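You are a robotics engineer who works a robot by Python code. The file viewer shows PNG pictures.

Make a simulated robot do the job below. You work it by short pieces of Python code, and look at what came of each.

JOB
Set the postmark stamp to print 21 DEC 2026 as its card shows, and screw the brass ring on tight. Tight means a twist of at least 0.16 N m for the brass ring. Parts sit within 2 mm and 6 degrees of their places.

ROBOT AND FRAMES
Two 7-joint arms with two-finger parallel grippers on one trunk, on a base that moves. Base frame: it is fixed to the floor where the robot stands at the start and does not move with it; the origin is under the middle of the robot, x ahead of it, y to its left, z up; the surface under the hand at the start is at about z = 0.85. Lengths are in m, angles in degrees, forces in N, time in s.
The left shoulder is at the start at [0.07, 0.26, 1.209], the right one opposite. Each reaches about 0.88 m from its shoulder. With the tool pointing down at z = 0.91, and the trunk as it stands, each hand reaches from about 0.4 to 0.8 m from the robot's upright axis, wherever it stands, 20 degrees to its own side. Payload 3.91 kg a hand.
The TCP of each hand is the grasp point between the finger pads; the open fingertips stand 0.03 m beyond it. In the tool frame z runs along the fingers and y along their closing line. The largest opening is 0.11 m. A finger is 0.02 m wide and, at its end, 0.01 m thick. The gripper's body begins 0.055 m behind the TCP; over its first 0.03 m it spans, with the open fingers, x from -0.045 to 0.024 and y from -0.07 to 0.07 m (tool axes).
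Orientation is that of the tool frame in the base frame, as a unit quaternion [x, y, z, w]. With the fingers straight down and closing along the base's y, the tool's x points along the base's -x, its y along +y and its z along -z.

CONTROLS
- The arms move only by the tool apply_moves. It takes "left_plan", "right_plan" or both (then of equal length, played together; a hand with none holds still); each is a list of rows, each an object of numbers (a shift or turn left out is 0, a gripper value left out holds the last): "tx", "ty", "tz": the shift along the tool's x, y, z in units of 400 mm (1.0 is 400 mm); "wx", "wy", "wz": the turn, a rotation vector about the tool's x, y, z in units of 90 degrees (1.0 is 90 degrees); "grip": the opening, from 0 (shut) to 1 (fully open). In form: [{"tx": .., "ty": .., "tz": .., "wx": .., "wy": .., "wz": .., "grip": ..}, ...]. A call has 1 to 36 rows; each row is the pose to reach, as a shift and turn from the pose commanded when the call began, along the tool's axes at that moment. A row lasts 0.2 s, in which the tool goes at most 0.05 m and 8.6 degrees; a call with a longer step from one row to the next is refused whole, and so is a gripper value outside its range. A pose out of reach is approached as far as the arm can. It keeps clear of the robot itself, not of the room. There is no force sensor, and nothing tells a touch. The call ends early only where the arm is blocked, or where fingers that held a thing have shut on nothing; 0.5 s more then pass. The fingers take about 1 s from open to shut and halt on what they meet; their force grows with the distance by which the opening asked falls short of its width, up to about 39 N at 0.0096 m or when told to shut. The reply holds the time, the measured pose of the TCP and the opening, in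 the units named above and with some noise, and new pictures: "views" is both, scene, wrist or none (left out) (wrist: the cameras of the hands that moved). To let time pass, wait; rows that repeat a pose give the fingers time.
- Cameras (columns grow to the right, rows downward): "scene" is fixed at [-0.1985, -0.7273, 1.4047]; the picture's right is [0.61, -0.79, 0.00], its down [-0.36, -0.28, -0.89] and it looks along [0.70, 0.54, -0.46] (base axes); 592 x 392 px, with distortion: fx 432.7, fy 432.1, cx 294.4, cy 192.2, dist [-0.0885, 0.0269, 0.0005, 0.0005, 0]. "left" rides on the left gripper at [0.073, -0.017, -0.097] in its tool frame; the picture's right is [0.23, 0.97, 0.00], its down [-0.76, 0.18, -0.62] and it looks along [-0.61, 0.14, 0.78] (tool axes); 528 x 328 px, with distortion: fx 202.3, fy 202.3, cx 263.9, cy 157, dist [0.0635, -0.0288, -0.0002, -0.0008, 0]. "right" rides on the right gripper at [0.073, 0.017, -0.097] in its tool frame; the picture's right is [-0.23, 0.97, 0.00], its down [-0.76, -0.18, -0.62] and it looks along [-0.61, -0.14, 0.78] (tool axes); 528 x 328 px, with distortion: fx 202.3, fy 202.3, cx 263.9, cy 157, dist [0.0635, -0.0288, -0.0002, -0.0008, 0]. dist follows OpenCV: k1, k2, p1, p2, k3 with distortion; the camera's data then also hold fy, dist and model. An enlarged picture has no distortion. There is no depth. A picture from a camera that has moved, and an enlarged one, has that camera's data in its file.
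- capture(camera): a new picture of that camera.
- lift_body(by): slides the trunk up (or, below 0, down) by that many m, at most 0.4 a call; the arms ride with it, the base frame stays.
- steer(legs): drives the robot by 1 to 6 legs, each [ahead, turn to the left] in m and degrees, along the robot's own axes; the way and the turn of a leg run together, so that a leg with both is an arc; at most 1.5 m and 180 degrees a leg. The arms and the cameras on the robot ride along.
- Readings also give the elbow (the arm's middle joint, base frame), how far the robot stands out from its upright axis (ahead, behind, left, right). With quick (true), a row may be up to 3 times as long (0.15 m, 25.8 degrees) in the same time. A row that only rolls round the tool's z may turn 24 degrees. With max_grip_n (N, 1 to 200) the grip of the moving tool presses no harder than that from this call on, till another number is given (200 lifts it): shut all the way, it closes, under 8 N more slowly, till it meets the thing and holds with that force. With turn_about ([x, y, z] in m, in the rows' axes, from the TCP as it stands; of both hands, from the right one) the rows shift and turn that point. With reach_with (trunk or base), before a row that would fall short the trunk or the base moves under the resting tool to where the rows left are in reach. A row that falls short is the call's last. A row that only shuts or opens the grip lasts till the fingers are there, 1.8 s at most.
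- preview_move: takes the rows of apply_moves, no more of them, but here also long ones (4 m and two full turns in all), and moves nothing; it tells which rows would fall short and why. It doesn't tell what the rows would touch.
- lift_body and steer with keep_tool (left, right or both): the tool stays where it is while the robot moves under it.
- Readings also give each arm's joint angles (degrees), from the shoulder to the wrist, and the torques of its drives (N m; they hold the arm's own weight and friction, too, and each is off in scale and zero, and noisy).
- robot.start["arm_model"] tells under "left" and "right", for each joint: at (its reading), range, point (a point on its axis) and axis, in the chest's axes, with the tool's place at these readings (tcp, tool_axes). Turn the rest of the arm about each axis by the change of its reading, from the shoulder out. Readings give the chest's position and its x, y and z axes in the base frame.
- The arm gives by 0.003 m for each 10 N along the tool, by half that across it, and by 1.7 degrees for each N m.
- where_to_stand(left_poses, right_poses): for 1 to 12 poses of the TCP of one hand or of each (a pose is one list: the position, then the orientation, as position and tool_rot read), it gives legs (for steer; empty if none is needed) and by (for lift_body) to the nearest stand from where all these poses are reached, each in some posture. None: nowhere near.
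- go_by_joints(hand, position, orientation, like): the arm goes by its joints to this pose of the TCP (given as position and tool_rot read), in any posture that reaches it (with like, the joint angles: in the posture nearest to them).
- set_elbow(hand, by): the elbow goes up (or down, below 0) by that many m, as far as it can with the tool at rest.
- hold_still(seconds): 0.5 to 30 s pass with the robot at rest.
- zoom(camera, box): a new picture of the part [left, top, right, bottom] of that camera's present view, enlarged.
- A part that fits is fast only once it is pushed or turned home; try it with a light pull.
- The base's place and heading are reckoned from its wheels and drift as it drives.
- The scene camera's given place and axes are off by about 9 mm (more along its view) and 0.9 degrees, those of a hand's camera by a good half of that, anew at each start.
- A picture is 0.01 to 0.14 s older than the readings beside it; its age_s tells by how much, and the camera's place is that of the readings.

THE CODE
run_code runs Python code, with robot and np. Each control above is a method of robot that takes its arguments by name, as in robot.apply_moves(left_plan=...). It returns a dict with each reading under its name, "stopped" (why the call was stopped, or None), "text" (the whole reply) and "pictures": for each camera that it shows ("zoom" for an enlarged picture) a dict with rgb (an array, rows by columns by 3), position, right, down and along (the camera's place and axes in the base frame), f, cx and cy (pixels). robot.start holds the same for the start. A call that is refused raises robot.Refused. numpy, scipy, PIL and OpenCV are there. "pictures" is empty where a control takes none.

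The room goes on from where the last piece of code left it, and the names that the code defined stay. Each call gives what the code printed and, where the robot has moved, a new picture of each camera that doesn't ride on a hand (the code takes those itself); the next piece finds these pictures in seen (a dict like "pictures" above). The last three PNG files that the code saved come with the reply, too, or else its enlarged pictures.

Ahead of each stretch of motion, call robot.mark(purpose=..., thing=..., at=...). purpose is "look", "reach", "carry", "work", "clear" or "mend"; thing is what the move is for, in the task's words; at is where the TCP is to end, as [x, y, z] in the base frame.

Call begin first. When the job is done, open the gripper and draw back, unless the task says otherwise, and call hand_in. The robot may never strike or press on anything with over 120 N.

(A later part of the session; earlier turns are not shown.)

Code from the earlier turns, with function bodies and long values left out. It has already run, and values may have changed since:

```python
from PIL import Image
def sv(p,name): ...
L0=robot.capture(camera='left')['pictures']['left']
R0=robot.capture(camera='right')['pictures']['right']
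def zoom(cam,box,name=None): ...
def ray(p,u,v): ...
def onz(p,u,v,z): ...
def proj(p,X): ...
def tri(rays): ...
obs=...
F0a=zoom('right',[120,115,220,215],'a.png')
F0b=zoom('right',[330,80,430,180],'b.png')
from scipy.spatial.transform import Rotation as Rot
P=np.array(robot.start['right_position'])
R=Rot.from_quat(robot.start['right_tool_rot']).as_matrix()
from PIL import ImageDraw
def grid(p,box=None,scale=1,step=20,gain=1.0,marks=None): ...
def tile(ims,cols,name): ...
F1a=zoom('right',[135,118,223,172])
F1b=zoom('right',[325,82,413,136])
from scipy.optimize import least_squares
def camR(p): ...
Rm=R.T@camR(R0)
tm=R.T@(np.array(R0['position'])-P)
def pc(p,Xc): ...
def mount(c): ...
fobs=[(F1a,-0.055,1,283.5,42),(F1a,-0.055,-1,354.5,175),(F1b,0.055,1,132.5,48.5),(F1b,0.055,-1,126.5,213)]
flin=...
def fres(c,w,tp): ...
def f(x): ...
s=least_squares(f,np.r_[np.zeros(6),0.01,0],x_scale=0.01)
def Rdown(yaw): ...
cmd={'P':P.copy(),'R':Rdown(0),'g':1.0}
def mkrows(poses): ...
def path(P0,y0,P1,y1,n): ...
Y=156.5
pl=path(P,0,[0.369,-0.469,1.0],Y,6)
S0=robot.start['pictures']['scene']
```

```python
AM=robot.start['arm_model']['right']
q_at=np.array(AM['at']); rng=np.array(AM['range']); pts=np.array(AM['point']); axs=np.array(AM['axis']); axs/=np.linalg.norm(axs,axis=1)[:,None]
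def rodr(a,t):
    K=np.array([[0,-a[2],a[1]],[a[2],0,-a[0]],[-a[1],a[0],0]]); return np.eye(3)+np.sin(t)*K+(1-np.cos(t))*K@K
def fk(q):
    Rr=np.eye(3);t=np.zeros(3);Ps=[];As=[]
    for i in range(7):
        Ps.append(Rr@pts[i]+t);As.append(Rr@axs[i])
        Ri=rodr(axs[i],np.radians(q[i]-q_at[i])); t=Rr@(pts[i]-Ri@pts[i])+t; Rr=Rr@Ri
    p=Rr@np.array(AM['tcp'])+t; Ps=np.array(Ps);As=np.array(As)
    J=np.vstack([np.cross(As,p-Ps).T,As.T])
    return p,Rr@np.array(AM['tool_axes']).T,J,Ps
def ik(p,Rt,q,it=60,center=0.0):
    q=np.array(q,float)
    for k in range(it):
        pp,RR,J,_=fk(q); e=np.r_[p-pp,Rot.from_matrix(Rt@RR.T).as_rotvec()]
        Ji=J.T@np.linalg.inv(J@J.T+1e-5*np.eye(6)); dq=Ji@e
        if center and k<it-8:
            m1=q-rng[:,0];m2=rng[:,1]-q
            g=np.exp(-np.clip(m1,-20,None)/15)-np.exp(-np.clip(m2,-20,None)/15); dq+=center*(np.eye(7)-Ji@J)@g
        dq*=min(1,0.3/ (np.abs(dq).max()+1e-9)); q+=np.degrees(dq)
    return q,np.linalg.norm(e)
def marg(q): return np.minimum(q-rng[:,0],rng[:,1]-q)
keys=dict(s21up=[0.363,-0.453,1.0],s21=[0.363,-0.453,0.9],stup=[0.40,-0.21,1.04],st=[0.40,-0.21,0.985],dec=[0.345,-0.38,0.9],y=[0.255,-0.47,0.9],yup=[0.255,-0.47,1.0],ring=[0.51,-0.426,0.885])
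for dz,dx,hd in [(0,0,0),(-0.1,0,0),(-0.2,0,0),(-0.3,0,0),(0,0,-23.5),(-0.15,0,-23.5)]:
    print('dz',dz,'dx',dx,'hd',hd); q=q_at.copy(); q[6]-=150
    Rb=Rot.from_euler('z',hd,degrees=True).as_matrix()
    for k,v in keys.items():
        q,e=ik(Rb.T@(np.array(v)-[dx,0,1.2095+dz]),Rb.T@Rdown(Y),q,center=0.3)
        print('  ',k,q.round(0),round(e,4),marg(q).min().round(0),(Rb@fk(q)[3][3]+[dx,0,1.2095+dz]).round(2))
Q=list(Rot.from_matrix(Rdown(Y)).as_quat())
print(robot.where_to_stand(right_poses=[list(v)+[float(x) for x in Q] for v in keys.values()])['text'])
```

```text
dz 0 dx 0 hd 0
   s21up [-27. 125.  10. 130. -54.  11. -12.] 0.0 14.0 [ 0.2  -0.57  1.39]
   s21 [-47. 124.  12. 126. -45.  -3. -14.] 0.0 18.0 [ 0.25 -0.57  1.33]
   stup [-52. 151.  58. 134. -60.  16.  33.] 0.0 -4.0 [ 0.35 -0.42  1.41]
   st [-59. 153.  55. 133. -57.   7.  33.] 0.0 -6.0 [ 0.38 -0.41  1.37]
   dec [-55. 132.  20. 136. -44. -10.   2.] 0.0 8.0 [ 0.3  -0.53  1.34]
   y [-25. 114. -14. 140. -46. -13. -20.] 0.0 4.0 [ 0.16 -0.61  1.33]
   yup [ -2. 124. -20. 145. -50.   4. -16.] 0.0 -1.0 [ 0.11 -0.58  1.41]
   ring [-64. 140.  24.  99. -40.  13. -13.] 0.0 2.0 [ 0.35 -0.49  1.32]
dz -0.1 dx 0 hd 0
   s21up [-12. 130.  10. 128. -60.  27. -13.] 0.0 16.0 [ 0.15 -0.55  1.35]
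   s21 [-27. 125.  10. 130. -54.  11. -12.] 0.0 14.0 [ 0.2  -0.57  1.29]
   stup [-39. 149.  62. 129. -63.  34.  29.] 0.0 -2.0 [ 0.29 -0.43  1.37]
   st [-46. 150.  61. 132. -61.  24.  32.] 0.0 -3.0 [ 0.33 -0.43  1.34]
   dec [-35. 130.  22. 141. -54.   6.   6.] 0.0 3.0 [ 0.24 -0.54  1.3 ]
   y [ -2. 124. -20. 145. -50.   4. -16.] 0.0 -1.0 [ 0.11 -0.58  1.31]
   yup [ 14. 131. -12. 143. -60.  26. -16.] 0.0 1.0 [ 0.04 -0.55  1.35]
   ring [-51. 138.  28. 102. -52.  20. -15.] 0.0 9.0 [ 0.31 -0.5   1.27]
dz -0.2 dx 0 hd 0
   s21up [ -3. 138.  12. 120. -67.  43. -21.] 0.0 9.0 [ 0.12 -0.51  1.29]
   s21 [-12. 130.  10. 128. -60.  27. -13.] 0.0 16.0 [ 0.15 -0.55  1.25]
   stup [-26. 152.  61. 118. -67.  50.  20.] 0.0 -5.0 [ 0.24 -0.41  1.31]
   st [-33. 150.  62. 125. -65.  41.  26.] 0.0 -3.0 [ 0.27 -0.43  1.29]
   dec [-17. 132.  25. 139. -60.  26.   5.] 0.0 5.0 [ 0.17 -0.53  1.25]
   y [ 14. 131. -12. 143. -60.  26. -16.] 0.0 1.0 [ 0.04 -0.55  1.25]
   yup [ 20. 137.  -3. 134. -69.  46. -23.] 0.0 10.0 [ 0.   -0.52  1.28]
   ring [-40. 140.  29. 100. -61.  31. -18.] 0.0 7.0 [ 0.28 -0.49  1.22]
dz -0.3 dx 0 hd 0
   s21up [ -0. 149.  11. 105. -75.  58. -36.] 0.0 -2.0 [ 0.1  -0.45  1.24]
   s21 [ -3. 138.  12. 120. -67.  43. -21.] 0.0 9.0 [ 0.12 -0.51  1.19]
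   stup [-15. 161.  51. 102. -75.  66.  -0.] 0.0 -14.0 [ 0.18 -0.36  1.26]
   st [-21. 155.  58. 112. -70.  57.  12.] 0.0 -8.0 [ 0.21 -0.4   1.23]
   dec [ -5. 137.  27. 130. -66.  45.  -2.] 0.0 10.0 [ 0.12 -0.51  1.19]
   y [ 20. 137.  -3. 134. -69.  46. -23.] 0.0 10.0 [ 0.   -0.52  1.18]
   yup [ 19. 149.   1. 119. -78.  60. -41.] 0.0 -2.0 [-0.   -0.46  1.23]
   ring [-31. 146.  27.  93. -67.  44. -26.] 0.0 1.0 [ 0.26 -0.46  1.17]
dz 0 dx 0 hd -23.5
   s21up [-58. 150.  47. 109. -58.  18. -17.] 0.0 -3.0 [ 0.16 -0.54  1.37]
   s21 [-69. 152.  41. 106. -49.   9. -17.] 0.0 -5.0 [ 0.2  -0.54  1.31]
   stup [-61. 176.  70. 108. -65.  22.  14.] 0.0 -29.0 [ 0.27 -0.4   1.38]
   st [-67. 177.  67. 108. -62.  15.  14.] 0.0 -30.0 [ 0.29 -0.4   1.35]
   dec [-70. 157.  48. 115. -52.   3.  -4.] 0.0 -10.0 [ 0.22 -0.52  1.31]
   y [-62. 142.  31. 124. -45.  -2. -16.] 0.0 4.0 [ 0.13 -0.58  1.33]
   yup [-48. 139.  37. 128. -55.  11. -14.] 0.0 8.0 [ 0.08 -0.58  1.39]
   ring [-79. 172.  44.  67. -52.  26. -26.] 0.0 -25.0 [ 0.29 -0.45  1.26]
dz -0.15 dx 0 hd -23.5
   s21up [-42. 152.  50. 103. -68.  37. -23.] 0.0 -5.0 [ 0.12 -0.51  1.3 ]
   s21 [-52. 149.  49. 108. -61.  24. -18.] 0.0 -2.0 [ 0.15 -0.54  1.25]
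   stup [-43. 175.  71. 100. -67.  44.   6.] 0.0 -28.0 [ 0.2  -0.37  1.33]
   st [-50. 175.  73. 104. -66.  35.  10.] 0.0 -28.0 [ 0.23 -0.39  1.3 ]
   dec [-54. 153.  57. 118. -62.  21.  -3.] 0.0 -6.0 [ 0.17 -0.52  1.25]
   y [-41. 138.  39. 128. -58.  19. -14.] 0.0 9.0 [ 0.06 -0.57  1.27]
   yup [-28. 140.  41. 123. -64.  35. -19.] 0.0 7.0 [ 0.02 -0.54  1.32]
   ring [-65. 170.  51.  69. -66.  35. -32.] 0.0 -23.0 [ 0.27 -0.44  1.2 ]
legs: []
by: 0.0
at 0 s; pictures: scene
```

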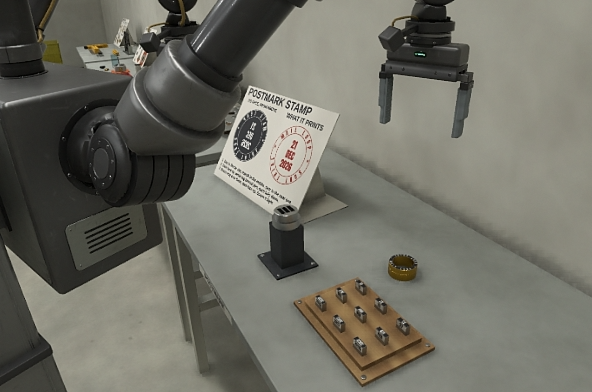

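```python
seeds={'flip':[128,29,-122,134,-60,16,33],'flip2':[90,60,-100,130,0,60,0],'low':[60,60,-60,120,30,80,0]}
for dz in (0.1,0,-0.1,-0.2):
  for nm,sd in seeds.items():
    print('dz',dz,nm); q=np.array(sd,float)
    for k,v in keys.items():
        q,e=ik(np.array(v)-[0,0,1.2095+dz],Rdown(Y),q,center=0.3,it=120)
        print('  ',k,q.round(0),round(e,4),marg(q).min().round(0),(fk(q)[3][3]+[0,0,1.2095+dz]).round(2))
```

```text
dz 0.1 flip
   s21up [ 107.   73. -122.  125.  -74.   -5.  -16.] 0.0 10.0 [ 0.21 -0.61  1.33]
   s21 [  80.   70. -111.  115.  -63.  -15.  -24.] 0.0 21.0 [ 0.22 -0.61  1.27]
   stup [ 111.   28. -122.  132.  -62.   -0.   32.] 0.0 12.0 [ 0.4  -0.42  1.42]
   st [ 102.   28. -123.  128.  -62.   -8.   28.] 0.0 16.0 [ 0.41 -0.41  1.36]
   dec [  82.   61. -116.  125.  -64.  -22.   -7.] 0.0 19.0 [ 0.27 -0.58  1.27]
   y [ 58.  85. -95. 129. -62. -24. -28.] 0.0 15.0 [ 0.12 -0.63  1.27]
   yup [ 55.  90. -68. 141. -82. -10. -16.] 0.0 2.0 [ 0.1  -0.64  1.3 ]
   ring [  84.   49. -114.   86.  -61.   -2.  -29.] 0.0 23.0 [ 0.33 -0.53  1.27]
dz 0.1 flip2
   s21up [ 107.   73. -122.  125.  -74.   -5.  -16.] 0.0 10.0 [ 0.21 -0.61  1.33]
   s21 [  80.   70. -111.  115.  -63.  -15.  -24.] 0.0 21.0 [ 0.22 -0.61  1.27]
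   stup [ 111.   28. -122.  132.  -62.   -0.   32.] 0.0 12.0 [ 0.4  -0.42  1.42]
   st [ 102.   28. -123.  128.  -62.   -8.   28.] 0.0 16.0 [ 0.41 -0.41  1.36]
   dec [  82.   61. -116.  125.  -64.  -22.   -7.] 0.0 19.0 [ 0.27 -0.58  1.27]
   y [ 58.  85. -95. 129. -62. -24. -28.] 0.0 15.0 [ 0.12 -0.63  1.27]
   yup [ 55.  90. -68. 141. -82. -10. -16.] 0.0 2.0 [ 0.1  -0.64  1.3 ]
   ring [  84.   49. -114.   86.  -61.   -2.  -29.] 0.0 23.0 [ 0.33 -0.53  1.27]
dz 0.1 low
   s21up [ 107.   73. -122.  125.  -74.   -5.  -16.] 0.0 10.0 [ 0.21 -0.61  1.33]
   s21 [  80.   70. -111.  115.  -63.  -15.  -24.] 0.0 21.0 [ 0.22 -0.61  1.27]
   stup [ 111.   28. -122.  132.  -62.   -0.   32.] 0.0 12.0 [ 0.4  -0.42  1.42]
   st [ 102.   28. -123.  128.  -62.   -8.   28.] 0.0 16.0 [ 0.41 -0.41  1.36]
   dec [  82.   61. -116.  125.  -64.  -22.   -7.] 0.0 19.0 [ 0.27 -0.58  1.27]
   y [ 58.  85. -95. 129. -62. -24. -28.] 0.0 15.0 [ 0.12 -0.63  1.27]
   yup [ 55.  90. -68. 141. -82. -10. -16.] 0.0 2.0 [ 0.1  -0.64  1.3 ]
   ring [  84.   49. -114.   86.  -61.   -2.  -29.] 0.0 23.0 [ 0.33 -0.53  1.27]
dz 0 flip
   s21up [ 133.   71. -131.  130.  -82.   10.  -12.] 0.0 2.0 [ 0.19 -0.61  1.29]
   s21 [ 107.   73. -122.  125.  -74.   -5.  -16.] 0.0 10.0 [ 0.21 -0.61  1.23]
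   stup [ 127.   30. -120.  134.  -61.   16.   33.] 0.0 10.0 [ 0.35 -0.42  1.4 ]
   st [ 118.   29. -121.  133.  -61.    7.   33.] 0.0 11.0 [ 0.38 -0.42  1.36]
   dec [ 106.   62. -125.  136.  -71.   -9.    4.] 0.0 8.0 [ 0.26 -0.58  1.25]
   y [ 66.  90. -79. 141. -82. -10. -16.] 0.0 2.0 [ 0.1  -0.64  1.2 ]
   yup [ -2. 124. -20. 145. -50.   4. -16.] 0.0 -1.0 [ 0.11 -0.58  1.41]
   ring [-64. 140.  24.  99. -40.  13. -13.] 0.0 2.0 [ 0.35 -0.49  1.32]
dz 0 flip2
   s21up [ 133.   71. -131.  130.  -82.   10.  -12.] 0.0 2.0 [ 0.19 -0.61  1.29]
   s21 [ 107.   73. -122.  125.  -74.   -5.  -16.] 0.0 10.0 [ 0.21 -0.61  1.23]
   stup [ 127.   30. -120.  134.  -61.   16.   33.] 0.0 10.0 [ 0.35 -0.42  1.4 ]
   st [ 118.   29. -121.  133.  -61.    7.   33.] 0.0 11.0 [ 0.38 -0.42  1.36]
   dec [ 106.   62. -125.  136.  -71.   -9.    4.] 0.0 8.0 [ 0.26 -0.58  1.25]
   y [ 66.  90. -79. 141. -82. -10. -16.] 0.0 2.0 [ 0.1  -0.64  1.2 ]
   yup [ -2. 124. -20. 145. -50.   4. -16.] 0.0 -1.0 [ 0.11 -0.58  1.41]
   ring [-64. 140.  24.  99. -40.  13. -13.] 0.0 2.0 [ 0.35 -0.49  1.32]
dz 0 low
   s21up [ 133.   71. -131.  130.  -82.   10.  -12.] 0.0 2.0 [ 0.19 -0.61  1.29]
   s21 [ 107.   73. -122.  125.  -74.   -5.  -16.] 0.0 10.0 [ 0.21 -0.61  1.23]
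   stup [ 127.   30. -120.  134.  -61.   16.   33.] 0.0 10.0 [ 0.35 -0.42  1.4 ]
   st [ 118.   29. -121.  133.  -61.    7.   33.] 0.0 11.0 [ 0.38 -0.42  1.36]
   dec [ 106.   62. -125.  136.  -71.   -9.    4.] 0.0 8.0 [ 0.26 -0.58  1.25]
   y [ 66.  90. -79. 141. -82. -10. -16.] 0.0 2.0 [ 0.1  -0.64  1.2 ]
   yup [ -2. 124. -20. 145. -50.   4. -16.] 0.0 -1.0 [ 0.11 -0.58  1.41]
   ring [-64. 140.  24.  99. -40.  13. -13.] 0.0 2.0 [ 0.35 -0.49  1.32]
dz -0.1 flip
   s21up [ 153.   66. -137.  127.  -87.   26.  -14.] 0.0 -3.0 [ 0.17 -0.6   1.26]
   s21 [ 133.   71. -131.  130.  -82.   10.  -12.] 0.0 2.0 [ 0.19 -0.61  1.19]
   stup [ 141.   31. -117.  129.  -64.   34.   29.] 0.0 15.0 [ 0.3  -0.43  1.36]
   st [ 133.   30. -118.  132.  -62.   24.   32.] 0.0 12.0 [ 0.33 -0.43  1.33]
   dec [ 129.   62. -128.  142.  -75.    9.    8.] 0.0 2.0 [ 0.24 -0.58  1.22]
   y [ 58.  91. -41. 148. -99.  15. -10.] 0.0 -15.0 [ 0.09 -0.64  1.12]
   yup [ 161.   83. -121.  146. -110.   37.  -12.] 0.0 -26.0 [ 0.11 -0.63  1.17]
   ring [ 118.   51. -128.  100.  -72.   14.  -21.] 0.0 12.0 [ 0.31 -0.54  1.21]
dz -0.1 flip2
   s21up [ 153.   66. -137.  127.  -87.   26.  -14.] 0.0 -3.0 [ 0.17 -0.6   1.26]
   s21 [ 133.   71. -131.  130.  -82.   10.  -12.] 0.0 2.0 [ 0.19 -0.61  1.19]
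   stup [ 141.   31. -117.  129.  -64.   34.   29.] 0.0 15.0 [ 0.3  -0.43  1.36]
   st [ 133.   30. -118.  132.  -62.   24.   32.] 0.0 12.0 [ 0.33 -0.43  1.33]
   dec [ 129.   62. -128.  142.  -75.    9.    8.] 0.0 2.0 [ 0.24 -0.58  1.22]
   y [ 58.  91. -41. 148. -99.  15. -10.] 0.0 -15.0 [ 0.09 -0.64  1.12]
   yup [ 161.   83. -121.  146. -110.   37.  -12.] 0.0 -26.0 [ 0.11 -0.63  1.17]
   ring [ 118.   51. -128.  100.  -72.   14.  -21.] 0.0 12.0 [ 0.31 -0.54  1.21]
dz -0.1 low
   s21up [ 153.   66. -137.  127.  -87.   26.  -14.] 0.0 -3.0 [ 0.17 -0.6   1.26]
   s21 [ 133.   71. -131.  130.  -82.   10.  -12.] 0.0 2.0 [ 0.19 -0.61  1.19]
   stup [ 141.   31. -117.  129.  -64.   34.   29.] 0.0 15.0 [ 0.3  -0.43  1.36]
   st [ 133.   30. -118.  132.  -62.   24.   32.] 0.0 12.0 [ 0.33 -0.43  1.33]
   dec [ 129.   62. -128.  142.  -75.    9.    8.] 0.0 2.0 [ 0.24 -0.58  1.22]
   y [ 58.  91. -41. 148. -99.  15. -10.] 0.0 -15.0 [ 0.09 -0.64  1.12]
   yup [ 161.   83. -121.  146. -110.   37.  -12.] 0.0 -26.0 [ 0.11 -0.63  1.17]
   ring [ 118.   51. -128.  100.  -72.   14.  -21.] 0.0 12.0 [ 0.31 -0.54  1.21]
dz -0.2 flip
   s21up [ 167.   55. -143.  118.  -91.   39.  -23.] 0.0 -7.0 [ 0.15 -0.56  1.23]
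   s21 [ 153.   66. -137.  127.  -87.   26.  -14.] 0.0 -3.0 [ 0.17 -0.6   1.16]
   stup [ 153.   28. -118.  118.  -68.   50.   19.] 0.0 16.0 [ 0.24 -0.41  1.31]
   st [ 146.   30. -117.  125.  -66.   41.   26.] 0.0 18.0 [ 0.27 -0.43  1.29]
   dec [ 149.   59. -129.  139.  -79.   28.    7.] 0.0 5.0 [ 0.2  -0.57  1.18]
   y [ 161.   83. -121.  146. -110.   37.  -12.] 0.0 -26.0 [ 0.11 -0.63  1.07]
   yup [ 181.   70. -134.  134. -112.   47.  -23.] 0.0 -28.0 [ 0.09 -0.61  1.16]
   ring [ 133.   47. -134.   98.  -76.   26.  -23.] 0.0 8.0 [ 0.29 -0.52  1.18]
dz -0.2 flip2
   s21up [ 167.   55. -143.  118.  -91.   39.  -23.] 0.0 -7.0 [ 0.15 -0.56  1.23]
   s21 [ 153.   66. -137.  127.  -87.   26.  -14.] 0.0 -3.0 [ 0.17 -0.6   1.16]
   stup [ 153.   28. -118.  118.  -68.   50.   19.] 0.0 16.0 [ 0.24 -0.41  1.31]
   st [ 146.   30. -117.  125.  -66.   41.   26.] 0.0 18.0 [ 0.27 -0.43  1.29]
   dec [ 149.   59. -129.  139.  -79.   28.    7.] 0.0 5.0 [ 0.2  -0.57  1.18]
   y [ 161.   83. -121.  146. -110.   37.  -12.] 0.0 -26.0 [ 0.11 -0.63  1.07]
   yup [ 181.   70. -134.  134. -112.   47.  -23.] 0.0 -28.0 [ 0.09 -0.61  1.16]
   ring [ 133.   47. -134.   98.  -76.   26.  -23.] 0.0 8.0 [ 0.29 -0.52  1.18]
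dz -0.2 low
   s21up [ 167.   55. -143.  118.  -91.   39.  -23.] 0.0 -7.0 [ 0.15 -0.56  1.23]
   s21 [ 153.   66. -137.  127.  -87.   26.  -14.] 0.0 -3.0 [ 0.17 -0.6   1.16]
   stup [ 153.   28. -118.  118.  -68.   50.   19.] 0.0 16.0 [ 0.24 -0.41  1.31]
   st [ 146.   30. -117.  125.  -66.   41.   26.] 0.0 18.0 [ 0.27 -0.43  1.29]
   dec [ 149.   59. -129.  139.  -79.   28.    7.] 0.0 5.0 [ 0.2  -0.57  1.18]
   y [ 161.   83. -121.  146. -110.   37.  -12.] 0.0 -26.0 [ 0.11 -0.63  1.07]
   yup [ 181.   70. -134.  134. -112.   47.  -23.] 0.0 -28.0 [ 0.09 -0.61  1.16]
   ring [ 133.   47. -134.   98.  -76.   26.  -23.] 0.0 8.0 [ 0.29 -0.52  1.18]
at 0 s; pictures: none, as the robot has not moved
```

```python
keys['yup']=[0.255,-0.47,0.96]; keys['decup']=[0.345,-0.38,1.0]
res=[]
for dz in (0,0.06):
  for ah in (0,-0.05,-0.1):
    for hd in (8,14,20,26):
        h=np.radians(hd); bx,by=ah*np.sin(h)/h,ah*(1-np.cos(h))/h
        Rb=Rot.from_euler('z',hd,degrees=True).as_matrix(); ms=[];q2=[]
        for k,v in keys.items():
            q,e=ik(Rb.T@(np.array(v)-[bx,by,1.2095+dz]),Rb.T@Rdown(Y),[-35,130,20,130,-54,6,0],center=0.3,it=50)
            ms.append(int(marg(q).min())); q2.append(int(q[1]))
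        print(dz,ah,hd,min(ms),ms,q2)
print(list(keys))
```

```text
0 0 8 -2 [9, 13, 2, 1, 3, 2, -1, 10, -2] [122, 113, 143, 145, 121, 114, 123, 129, 125]
0 0 14 -5 [7, 11, -3, -2, 0, 1, -2, 18, -5] [123, 112, 138, 140, 115, 119, 128, 120, 126]
0 0 20 -8 [5, 10, -8, -7, -1, 2, -1, 31, -6] [127, 115, 135, 136, 114, 123, 134, 110, 129]
0 0 26 -12 [5, 10, -12, -11, -1, 4, 0, 29, -7] [133, 121, 134, 134, 117, 126, 138, 109, 133]
0 -0.05 8 1 [17, 21, 2, 1, 11, 7, 3, 5, 6] [122, 117, 144, 145, 124, 112, 120, 134, 125]
0 -0.05 14 1 [14, 18, 7, 6, 7, 5, 1, 12, 2] [121, 111, 138, 140, 116, 115, 123, 126, 123]
0 -0.05 20 0 [11, 16, 2, 2, 4, 5, 1, 22, 0] [123, 112, 133, 134, 112, 120, 129, 116, 124]
0 -0.05 26 -2 [10, 14, -2, -2, 3, 5, 1, 36, -2] [128, 117, 130, 130, 114, 124, 135, 108, 127]
0 -0.1 8 0 [22, 19, 0, 0, 14, 13, 10, 0, 16] [124, 122, 146, 147, 128, 112, 118, 140, 127]
0 -0.1 14 5 [22, 26, 6, 5, 15, 10, 7, 6, 11] [121, 114, 140, 141, 120, 112, 120, 131, 123]
0 -0.1 20 5 [19, 22, 11, 11, 12, 9, 5, 13, 7] [121, 110, 135, 135, 113, 116, 124, 122, 122]
0 -0.1 26 4 [16, 20, 7, 7, 9, 8, 4, 27, 4] [124, 113, 130, 130, 112, 121, 130, 113, 123]
0.06 0 8 0 [11, 18, 1, 0, 6, 8, 2, 0, 0] [116, 110, 145, 147, 123, 105, 114, 132, 122]
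0.06 0 14 -2 [9, 16, -2, 0, 6, 7, 1, 5, -2] [117, 102, 140, 142, 110, 109, 119, 123, 120]
0.06 0 20 -7 [7, 15, -7, -4, 4, 8, 2, 17, -4] [120, 108, 136, 138, 102, 112, 123, 110, 121]
0.06 0 26 -11 [7, 15, -11, -8, 4, 9, 4, 34, -4] [126, 112, 134, 133, 107, 112, 126, 100, 124]
0.06 -0.05 8 -3 [19, 12, 1, 0, 5, 12, 7, -3, 8] [118, 118, 145, 147, 127, 101, 112, 137, 124]
0.06 -0.05 14 1 [16, 23, 6, 4, 12, 11, 5, 1, 4] [115, 104, 140, 142, 117, 107, 115, 129, 119]
0.06 -0.05 20 2 [13, 21, 2, 5, 10, 10, 5, 8, 2] [117, 104, 134, 136, 102, 111, 120, 118, 118]
0.06 -0.05 26 -2 [12, 19, -2, 0, 8, 11, 5, 24, 0] [121, 109, 130, 130, 105, 113, 124, 104, 120]
0.06 -0.1 8 -7 [24, 7, 0, -2, 3, 19, 13, -7, 18] [122, 125, 147, 149, 131, 107, 112, 143, 127]
0.06 -0.1 14 -3 [24, 16, 5, 3, 8, 16, 10, -3, 13] [116, 114, 141, 143, 122, 103, 112, 134, 120]
0.06 -0.1 20 2 [20, 28, 11, 9, 17, 14, 9, 2, 9] [115, 101, 135, 137, 111, 108, 116, 125, 117]
0.06 -0.1 26 6 [18, 25, 7, 10, 14, 13, 8, 10, 6] [118, 106, 130, 131, 102, 112, 121, 114, 117]
['s21up', 's21', 'stup', 'st', 'dec', 'y', 'yup', 'ring', 'decup']
at 0 s; pictures: none, as the robot has not moved
```

```python
keys['look']=[0.385,-0.45,1.08]
for dz in (0.15,0.19):
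    print('dz',dz); q=np.array(seeds['flip'],float)
    for k,v in keys.items():
        q,e=ik(np.array(v)-[0,0,1.2095+dz],Rdown(Y),q,center=0.3,it=120)
        print('  ',k,q.round(0),round(e,4),marg(q).min().round(0),(fk(q)[3][3]+[0,0,1.2095+dz]).round(2),np.linalg.svd(fk(q)[2])[1].min().round(3))
```

```text
dz 0.15
   s21up [  93.   72. -117.  121.  -69.  -11.  -20.] 0.0 15.0 [ 0.21 -0.61  1.35] 0.166
   s21 [  69.   68. -106.  109.  -58.  -18.  -29.] 0.0 26.0 [ 0.23 -0.6   1.29] 0.168
   stup [ 103.   28. -123.  128.  -62.   -7.   29.] 0.0 16.0 [ 0.41 -0.41  1.42] 0.171
   st [  93.   28. -122.  123.  -62.  -14.   24.] 0.0 21.0 [ 0.42 -0.41  1.36] 0.169
   dec [  71.   60. -111.  118.  -60.  -25.  -14.] 0.0 24.0 [ 0.27 -0.57  1.28] 0.154
   y [ 47.  81. -92. 122. -53. -27. -35.] 0.0 22.0 [ 0.14 -0.63  1.3 ] 0.139
   yup [ 58.  86. -92. 130. -64. -23. -27.] 0.0 14.0 [ 0.12 -0.63  1.33] 0.129
   ring [  75.   47. -111.   79.  -57.   -4.  -34.] 0.0 27.0 [ 0.34 -0.52  1.28] 0.142
   decup [  94.   62. -121.  131.  -68.  -16.   -1.] 0.0 13.0 [ 0.27 -0.58  1.36] 0.152
   look [ 114.   69. -125.  123.  -75.    0.  -15.] 0.0 9.0 [ 0.22 -0.61  1.41] 0.169
dz 0.19
   s21up [  83.   71. -112.  117.  -65.  -15.  -23.] 0.0 19.0 [ 0.22 -0.61  1.37] 0.166
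   s21 [  60.   65. -102.  103.  -54.  -20.  -34.] 0.0 30.0 [ 0.23 -0.59  1.3 ] 0.169
   stup [  96.   28. -122.  125.  -62.  -12.   26.] 0.0 19.0 [ 0.42 -0.41  1.42] 0.17
   st [  87.   28. -121.  118.  -62.  -18.   20.] 0.0 22.0 [ 0.41 -0.42  1.36] 0.168
   dec [  62.   58. -107.  112.  -56.  -27.  -19.] 0.0 28.0 [ 0.26 -0.57  1.29] 0.157
   y [ 40.  77. -90. 116. -47. -28. -40.] 0.0 28.0 [ 0.14 -0.62  1.31] 0.149
   yup [ 49.  83. -91. 125. -57. -26. -32.] 0.0 19.0 [ 0.13 -0.63  1.35] 0.134
   ring [  69.   45. -107.   72.  -55.   -5.  -38.] 0.0 29.0 [ 0.34 -0.51  1.29] 0.132
   decup [  85.   62. -117.  127.  -65.  -21.   -6.] 0.0 17.0 [ 0.27 -0.58  1.37] 0.153
   look [ 104.   69. -121.  121.  -72.   -5.  -17.] 0.0 12.0 [ 0.23 -0.6   1.42] 0.17
at 0 s; pictures: none, as the robot has not moved
```

```python
def show(r):
    print('t',r['t'],'stopped',r['stopped'],'P',r['right_position'],'gap',r['right_finger_gap'])
    Rr=Rot.from_quat(r['right_tool_rot']).as_matrix()
    print(' ypr',Rot.from_matrix(Rr@np.diag([-1.,1,-1])).as_euler('ZYX',degrees=True).round(2),'q',r['right_joint angles'],'tau',r['right_joint torques'],'chest',r['chest position'])
T1=[0.375,-0.45,1.09]
robot.mark(purpose='reach',thing='day slug 21',at=T1)
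r=robot.lift_body(by=0.17,keep_tool='right'); show(r)
q0=np.array(r['right_joint angles']); ch=np.array(r['chest position'])
q1,e=ik(np.array(T1)-ch,Rdown(Y),[110,69,-123,122,-73,-3,-16],center=0.3); print(q1)
for s_ in np.linspace(0,1,7): 
    p_,R_,_,Ps=fk(q0+(q1-q0)*s_); print((p_+ch).round(3),R_[:,2].round(2),(Ps[3]+ch).round(2))
```

```text
t 3.1 stopped None P [0.4395, -0.4573, 1.2195] gap 0.1102
 ypr [0. 0. 0.] q [-31.8, 130.9, 20.2, 114.7, -58.5, 23.0, 139.9] tau [19.71, 11.06, 7.21, -3.12, -0.17, 0.3, -0.04] chest [-0.0005, 0.0002, 1.3792]
[ 111.69551536   70.74466334 -123.99196542  124.48983902  -74.98918597
   -1.69660405  -15.07825262]
[ 0.438 -0.456  1.221] [ 0. -0. -1.] [ 0.23 -0.54  1.58]
[ 0.371 -0.553  1.223] [ 0.07 -0.01 -1.  ] [ 0.13 -0.59  1.57]
[ 0.317 -0.576  1.173] [ 0.1   0.08 -0.99] [ 0.06 -0.62  1.5 ]
[ 0.304 -0.54   1.111] [ 0.09  0.2  -0.97] [ 0.05 -0.64  1.43]
[ 0.322 -0.483  1.071] [ 0.04  0.27 -0.96] [ 0.09 -0.64  1.38]
[ 0.349 -0.443  1.065] [-0.01  0.21 -0.98] [ 0.16 -0.63  1.37]
[ 0.375 -0.45   1.09 ] [-0. -0. -1.] [ 0.21 -0.61  1.42]
at 3 s; pictures: scene
```

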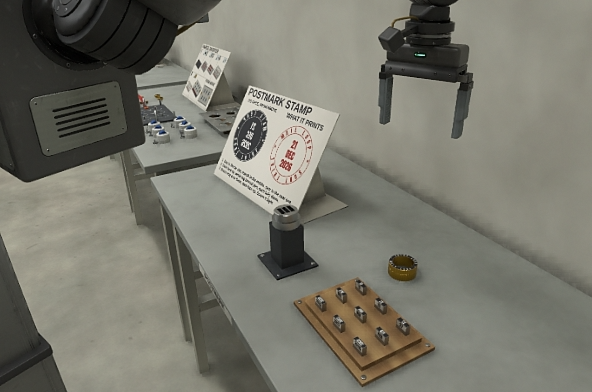

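```python
r=robot.go_by_joints(hand='right',position=T1,orientation=[float(x) for x in Q],like=[float(x) for x in q1]); show(r); print(r['text'])
cmd['P']=np.array(T1); cmd['R']=Rdown(Y)
V1=robot.capture(camera='right')['pictures']['right']; grid(V1,scale=2,step=40).save('a.png')
print({k:v for k,v in V1.items() if k!='rgb'})
rd1=r
```

```text
t 8.2 stopped None P [0.3752, -0.4507, 1.0881] gap 0.1102
 ypr [1.5646e+02 2.0000e-02 1.1000e-01] q [107.3, 71.4, -118.5, 124.4, -77.1, -2.3, -15.1] tau [17.51, -4.75, 8.07, 0.09, -0.19, 0.2, -0.02] chest [0.0002, -0.0003, 1.3828]
t: 8.2
left_position: [0.3118, -0.0499, 1.3762]
left_tool_rot: [-0.001, 1.0, 0.0, -0.001]
left_finger_gap: 0.1101
left_joint angles: [145.8, -3.4, -96.4, 111.0, -54.2, 47.0, -143.0]
left_joint torques: [13.84, 8.22, 4.56, -5.38, 0.0, 0.03, -0.05]
left_elbow: [0.2824, 0.2072, 1.6904]
right_position: [0.3752, -0.4507, 1.0881]
right_tool_rot: [0.979, -0.204, 0.0, 0.001]
right_finger_gap: 0.1102
right_joint angles: [107.3, 71.4, -118.5, 124.4, -77.1, -2.3, -15.1]
right_joint torques: [17.51, -4.75, 8.07, 0.09, -0.19, 0.2, -0.02]
right_elbow: [0.2132, -0.6101, 1.4086]
trunk travel left (down, up): [-0.889, 0.051]
robot x, y, heading: [-0.0001, 0.0026, 0.0]
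stands out: [0.462, 0.284, 0.323, 0.687]
chest position: [0.0002, -0.0003, 1.3828]
chest axes: [[1.0, 0.0, -0.0003], [0.0, 1.0, 0.0002], [0.0003, -0.0002, 1.0]]
{'position': array([ 0.4353, -0.494 ,  1.1859]), 'right': array([-0.5968, -0.8024,  0.0019]), 'down': array([-0.6262,  0.4672,  0.6241]), 'along': array([-0.5017,  0.3713, -0.7813]), 'f': 202.3, 'cx': 263.9, 'cy': 157.0, 'fy': 202.3, 'dist': array([ 0.0635, -0.0288, -0.0002, -0.0008,  0.    ]), 'model': 'radial', 'age_s': 0.073}
at 8 s; pictures: scene, a.png
```

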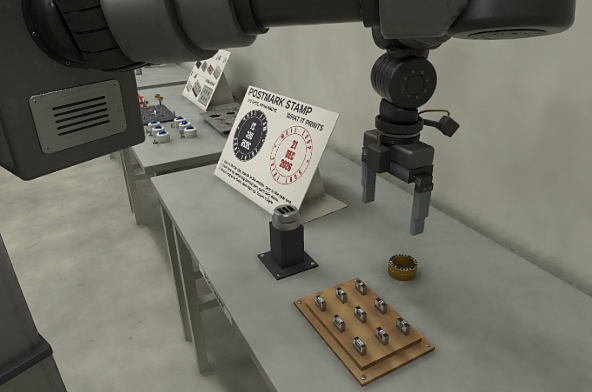

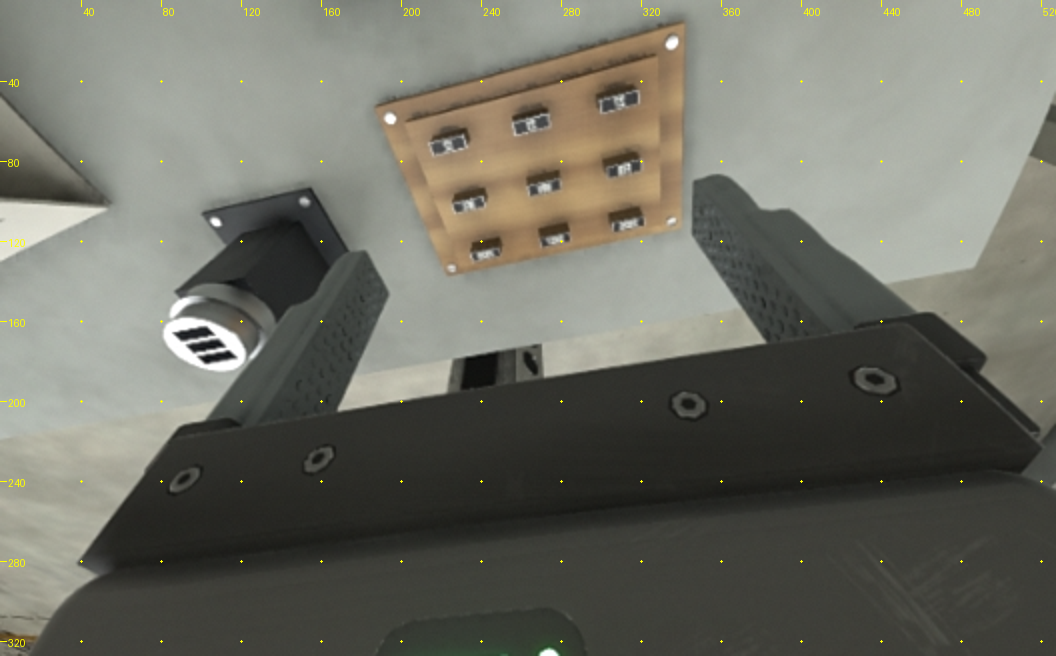

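```python
def zc(cam,u,v,k=6,name=None):
    W,H=(592,392) if cam=='scene' else (528,328)
    w,h=W/k/2,H/k/2
    u=min(max(u,w),W-w); v=min(max(v,h),H-h)
    return zoom(cam,[u-w,v-h,u+w,v+h],name)
V1st=zc('right',103,166); V1tr=zoom('right',[180,8,350,142]); V1s21=zc('right',265,62); V1dec=zc('right',235,98); V1y=zc('right',305,100); V1pl=zc('right',130,110)
tile([grid(V1st,scale=2),grid(V1pl,scale=2)],1,'a.png')
grid(V1tr,scale=3).save('b.png')
tile([grid(V1s21,[164,0,364,328],3),grid(V1dec,[164,0,364,328],3),grid(V1y,[190,0,390,328],3)],3,'c.png')
```

```text
at 8 s; pictures: a.png, b.png, c.png
```

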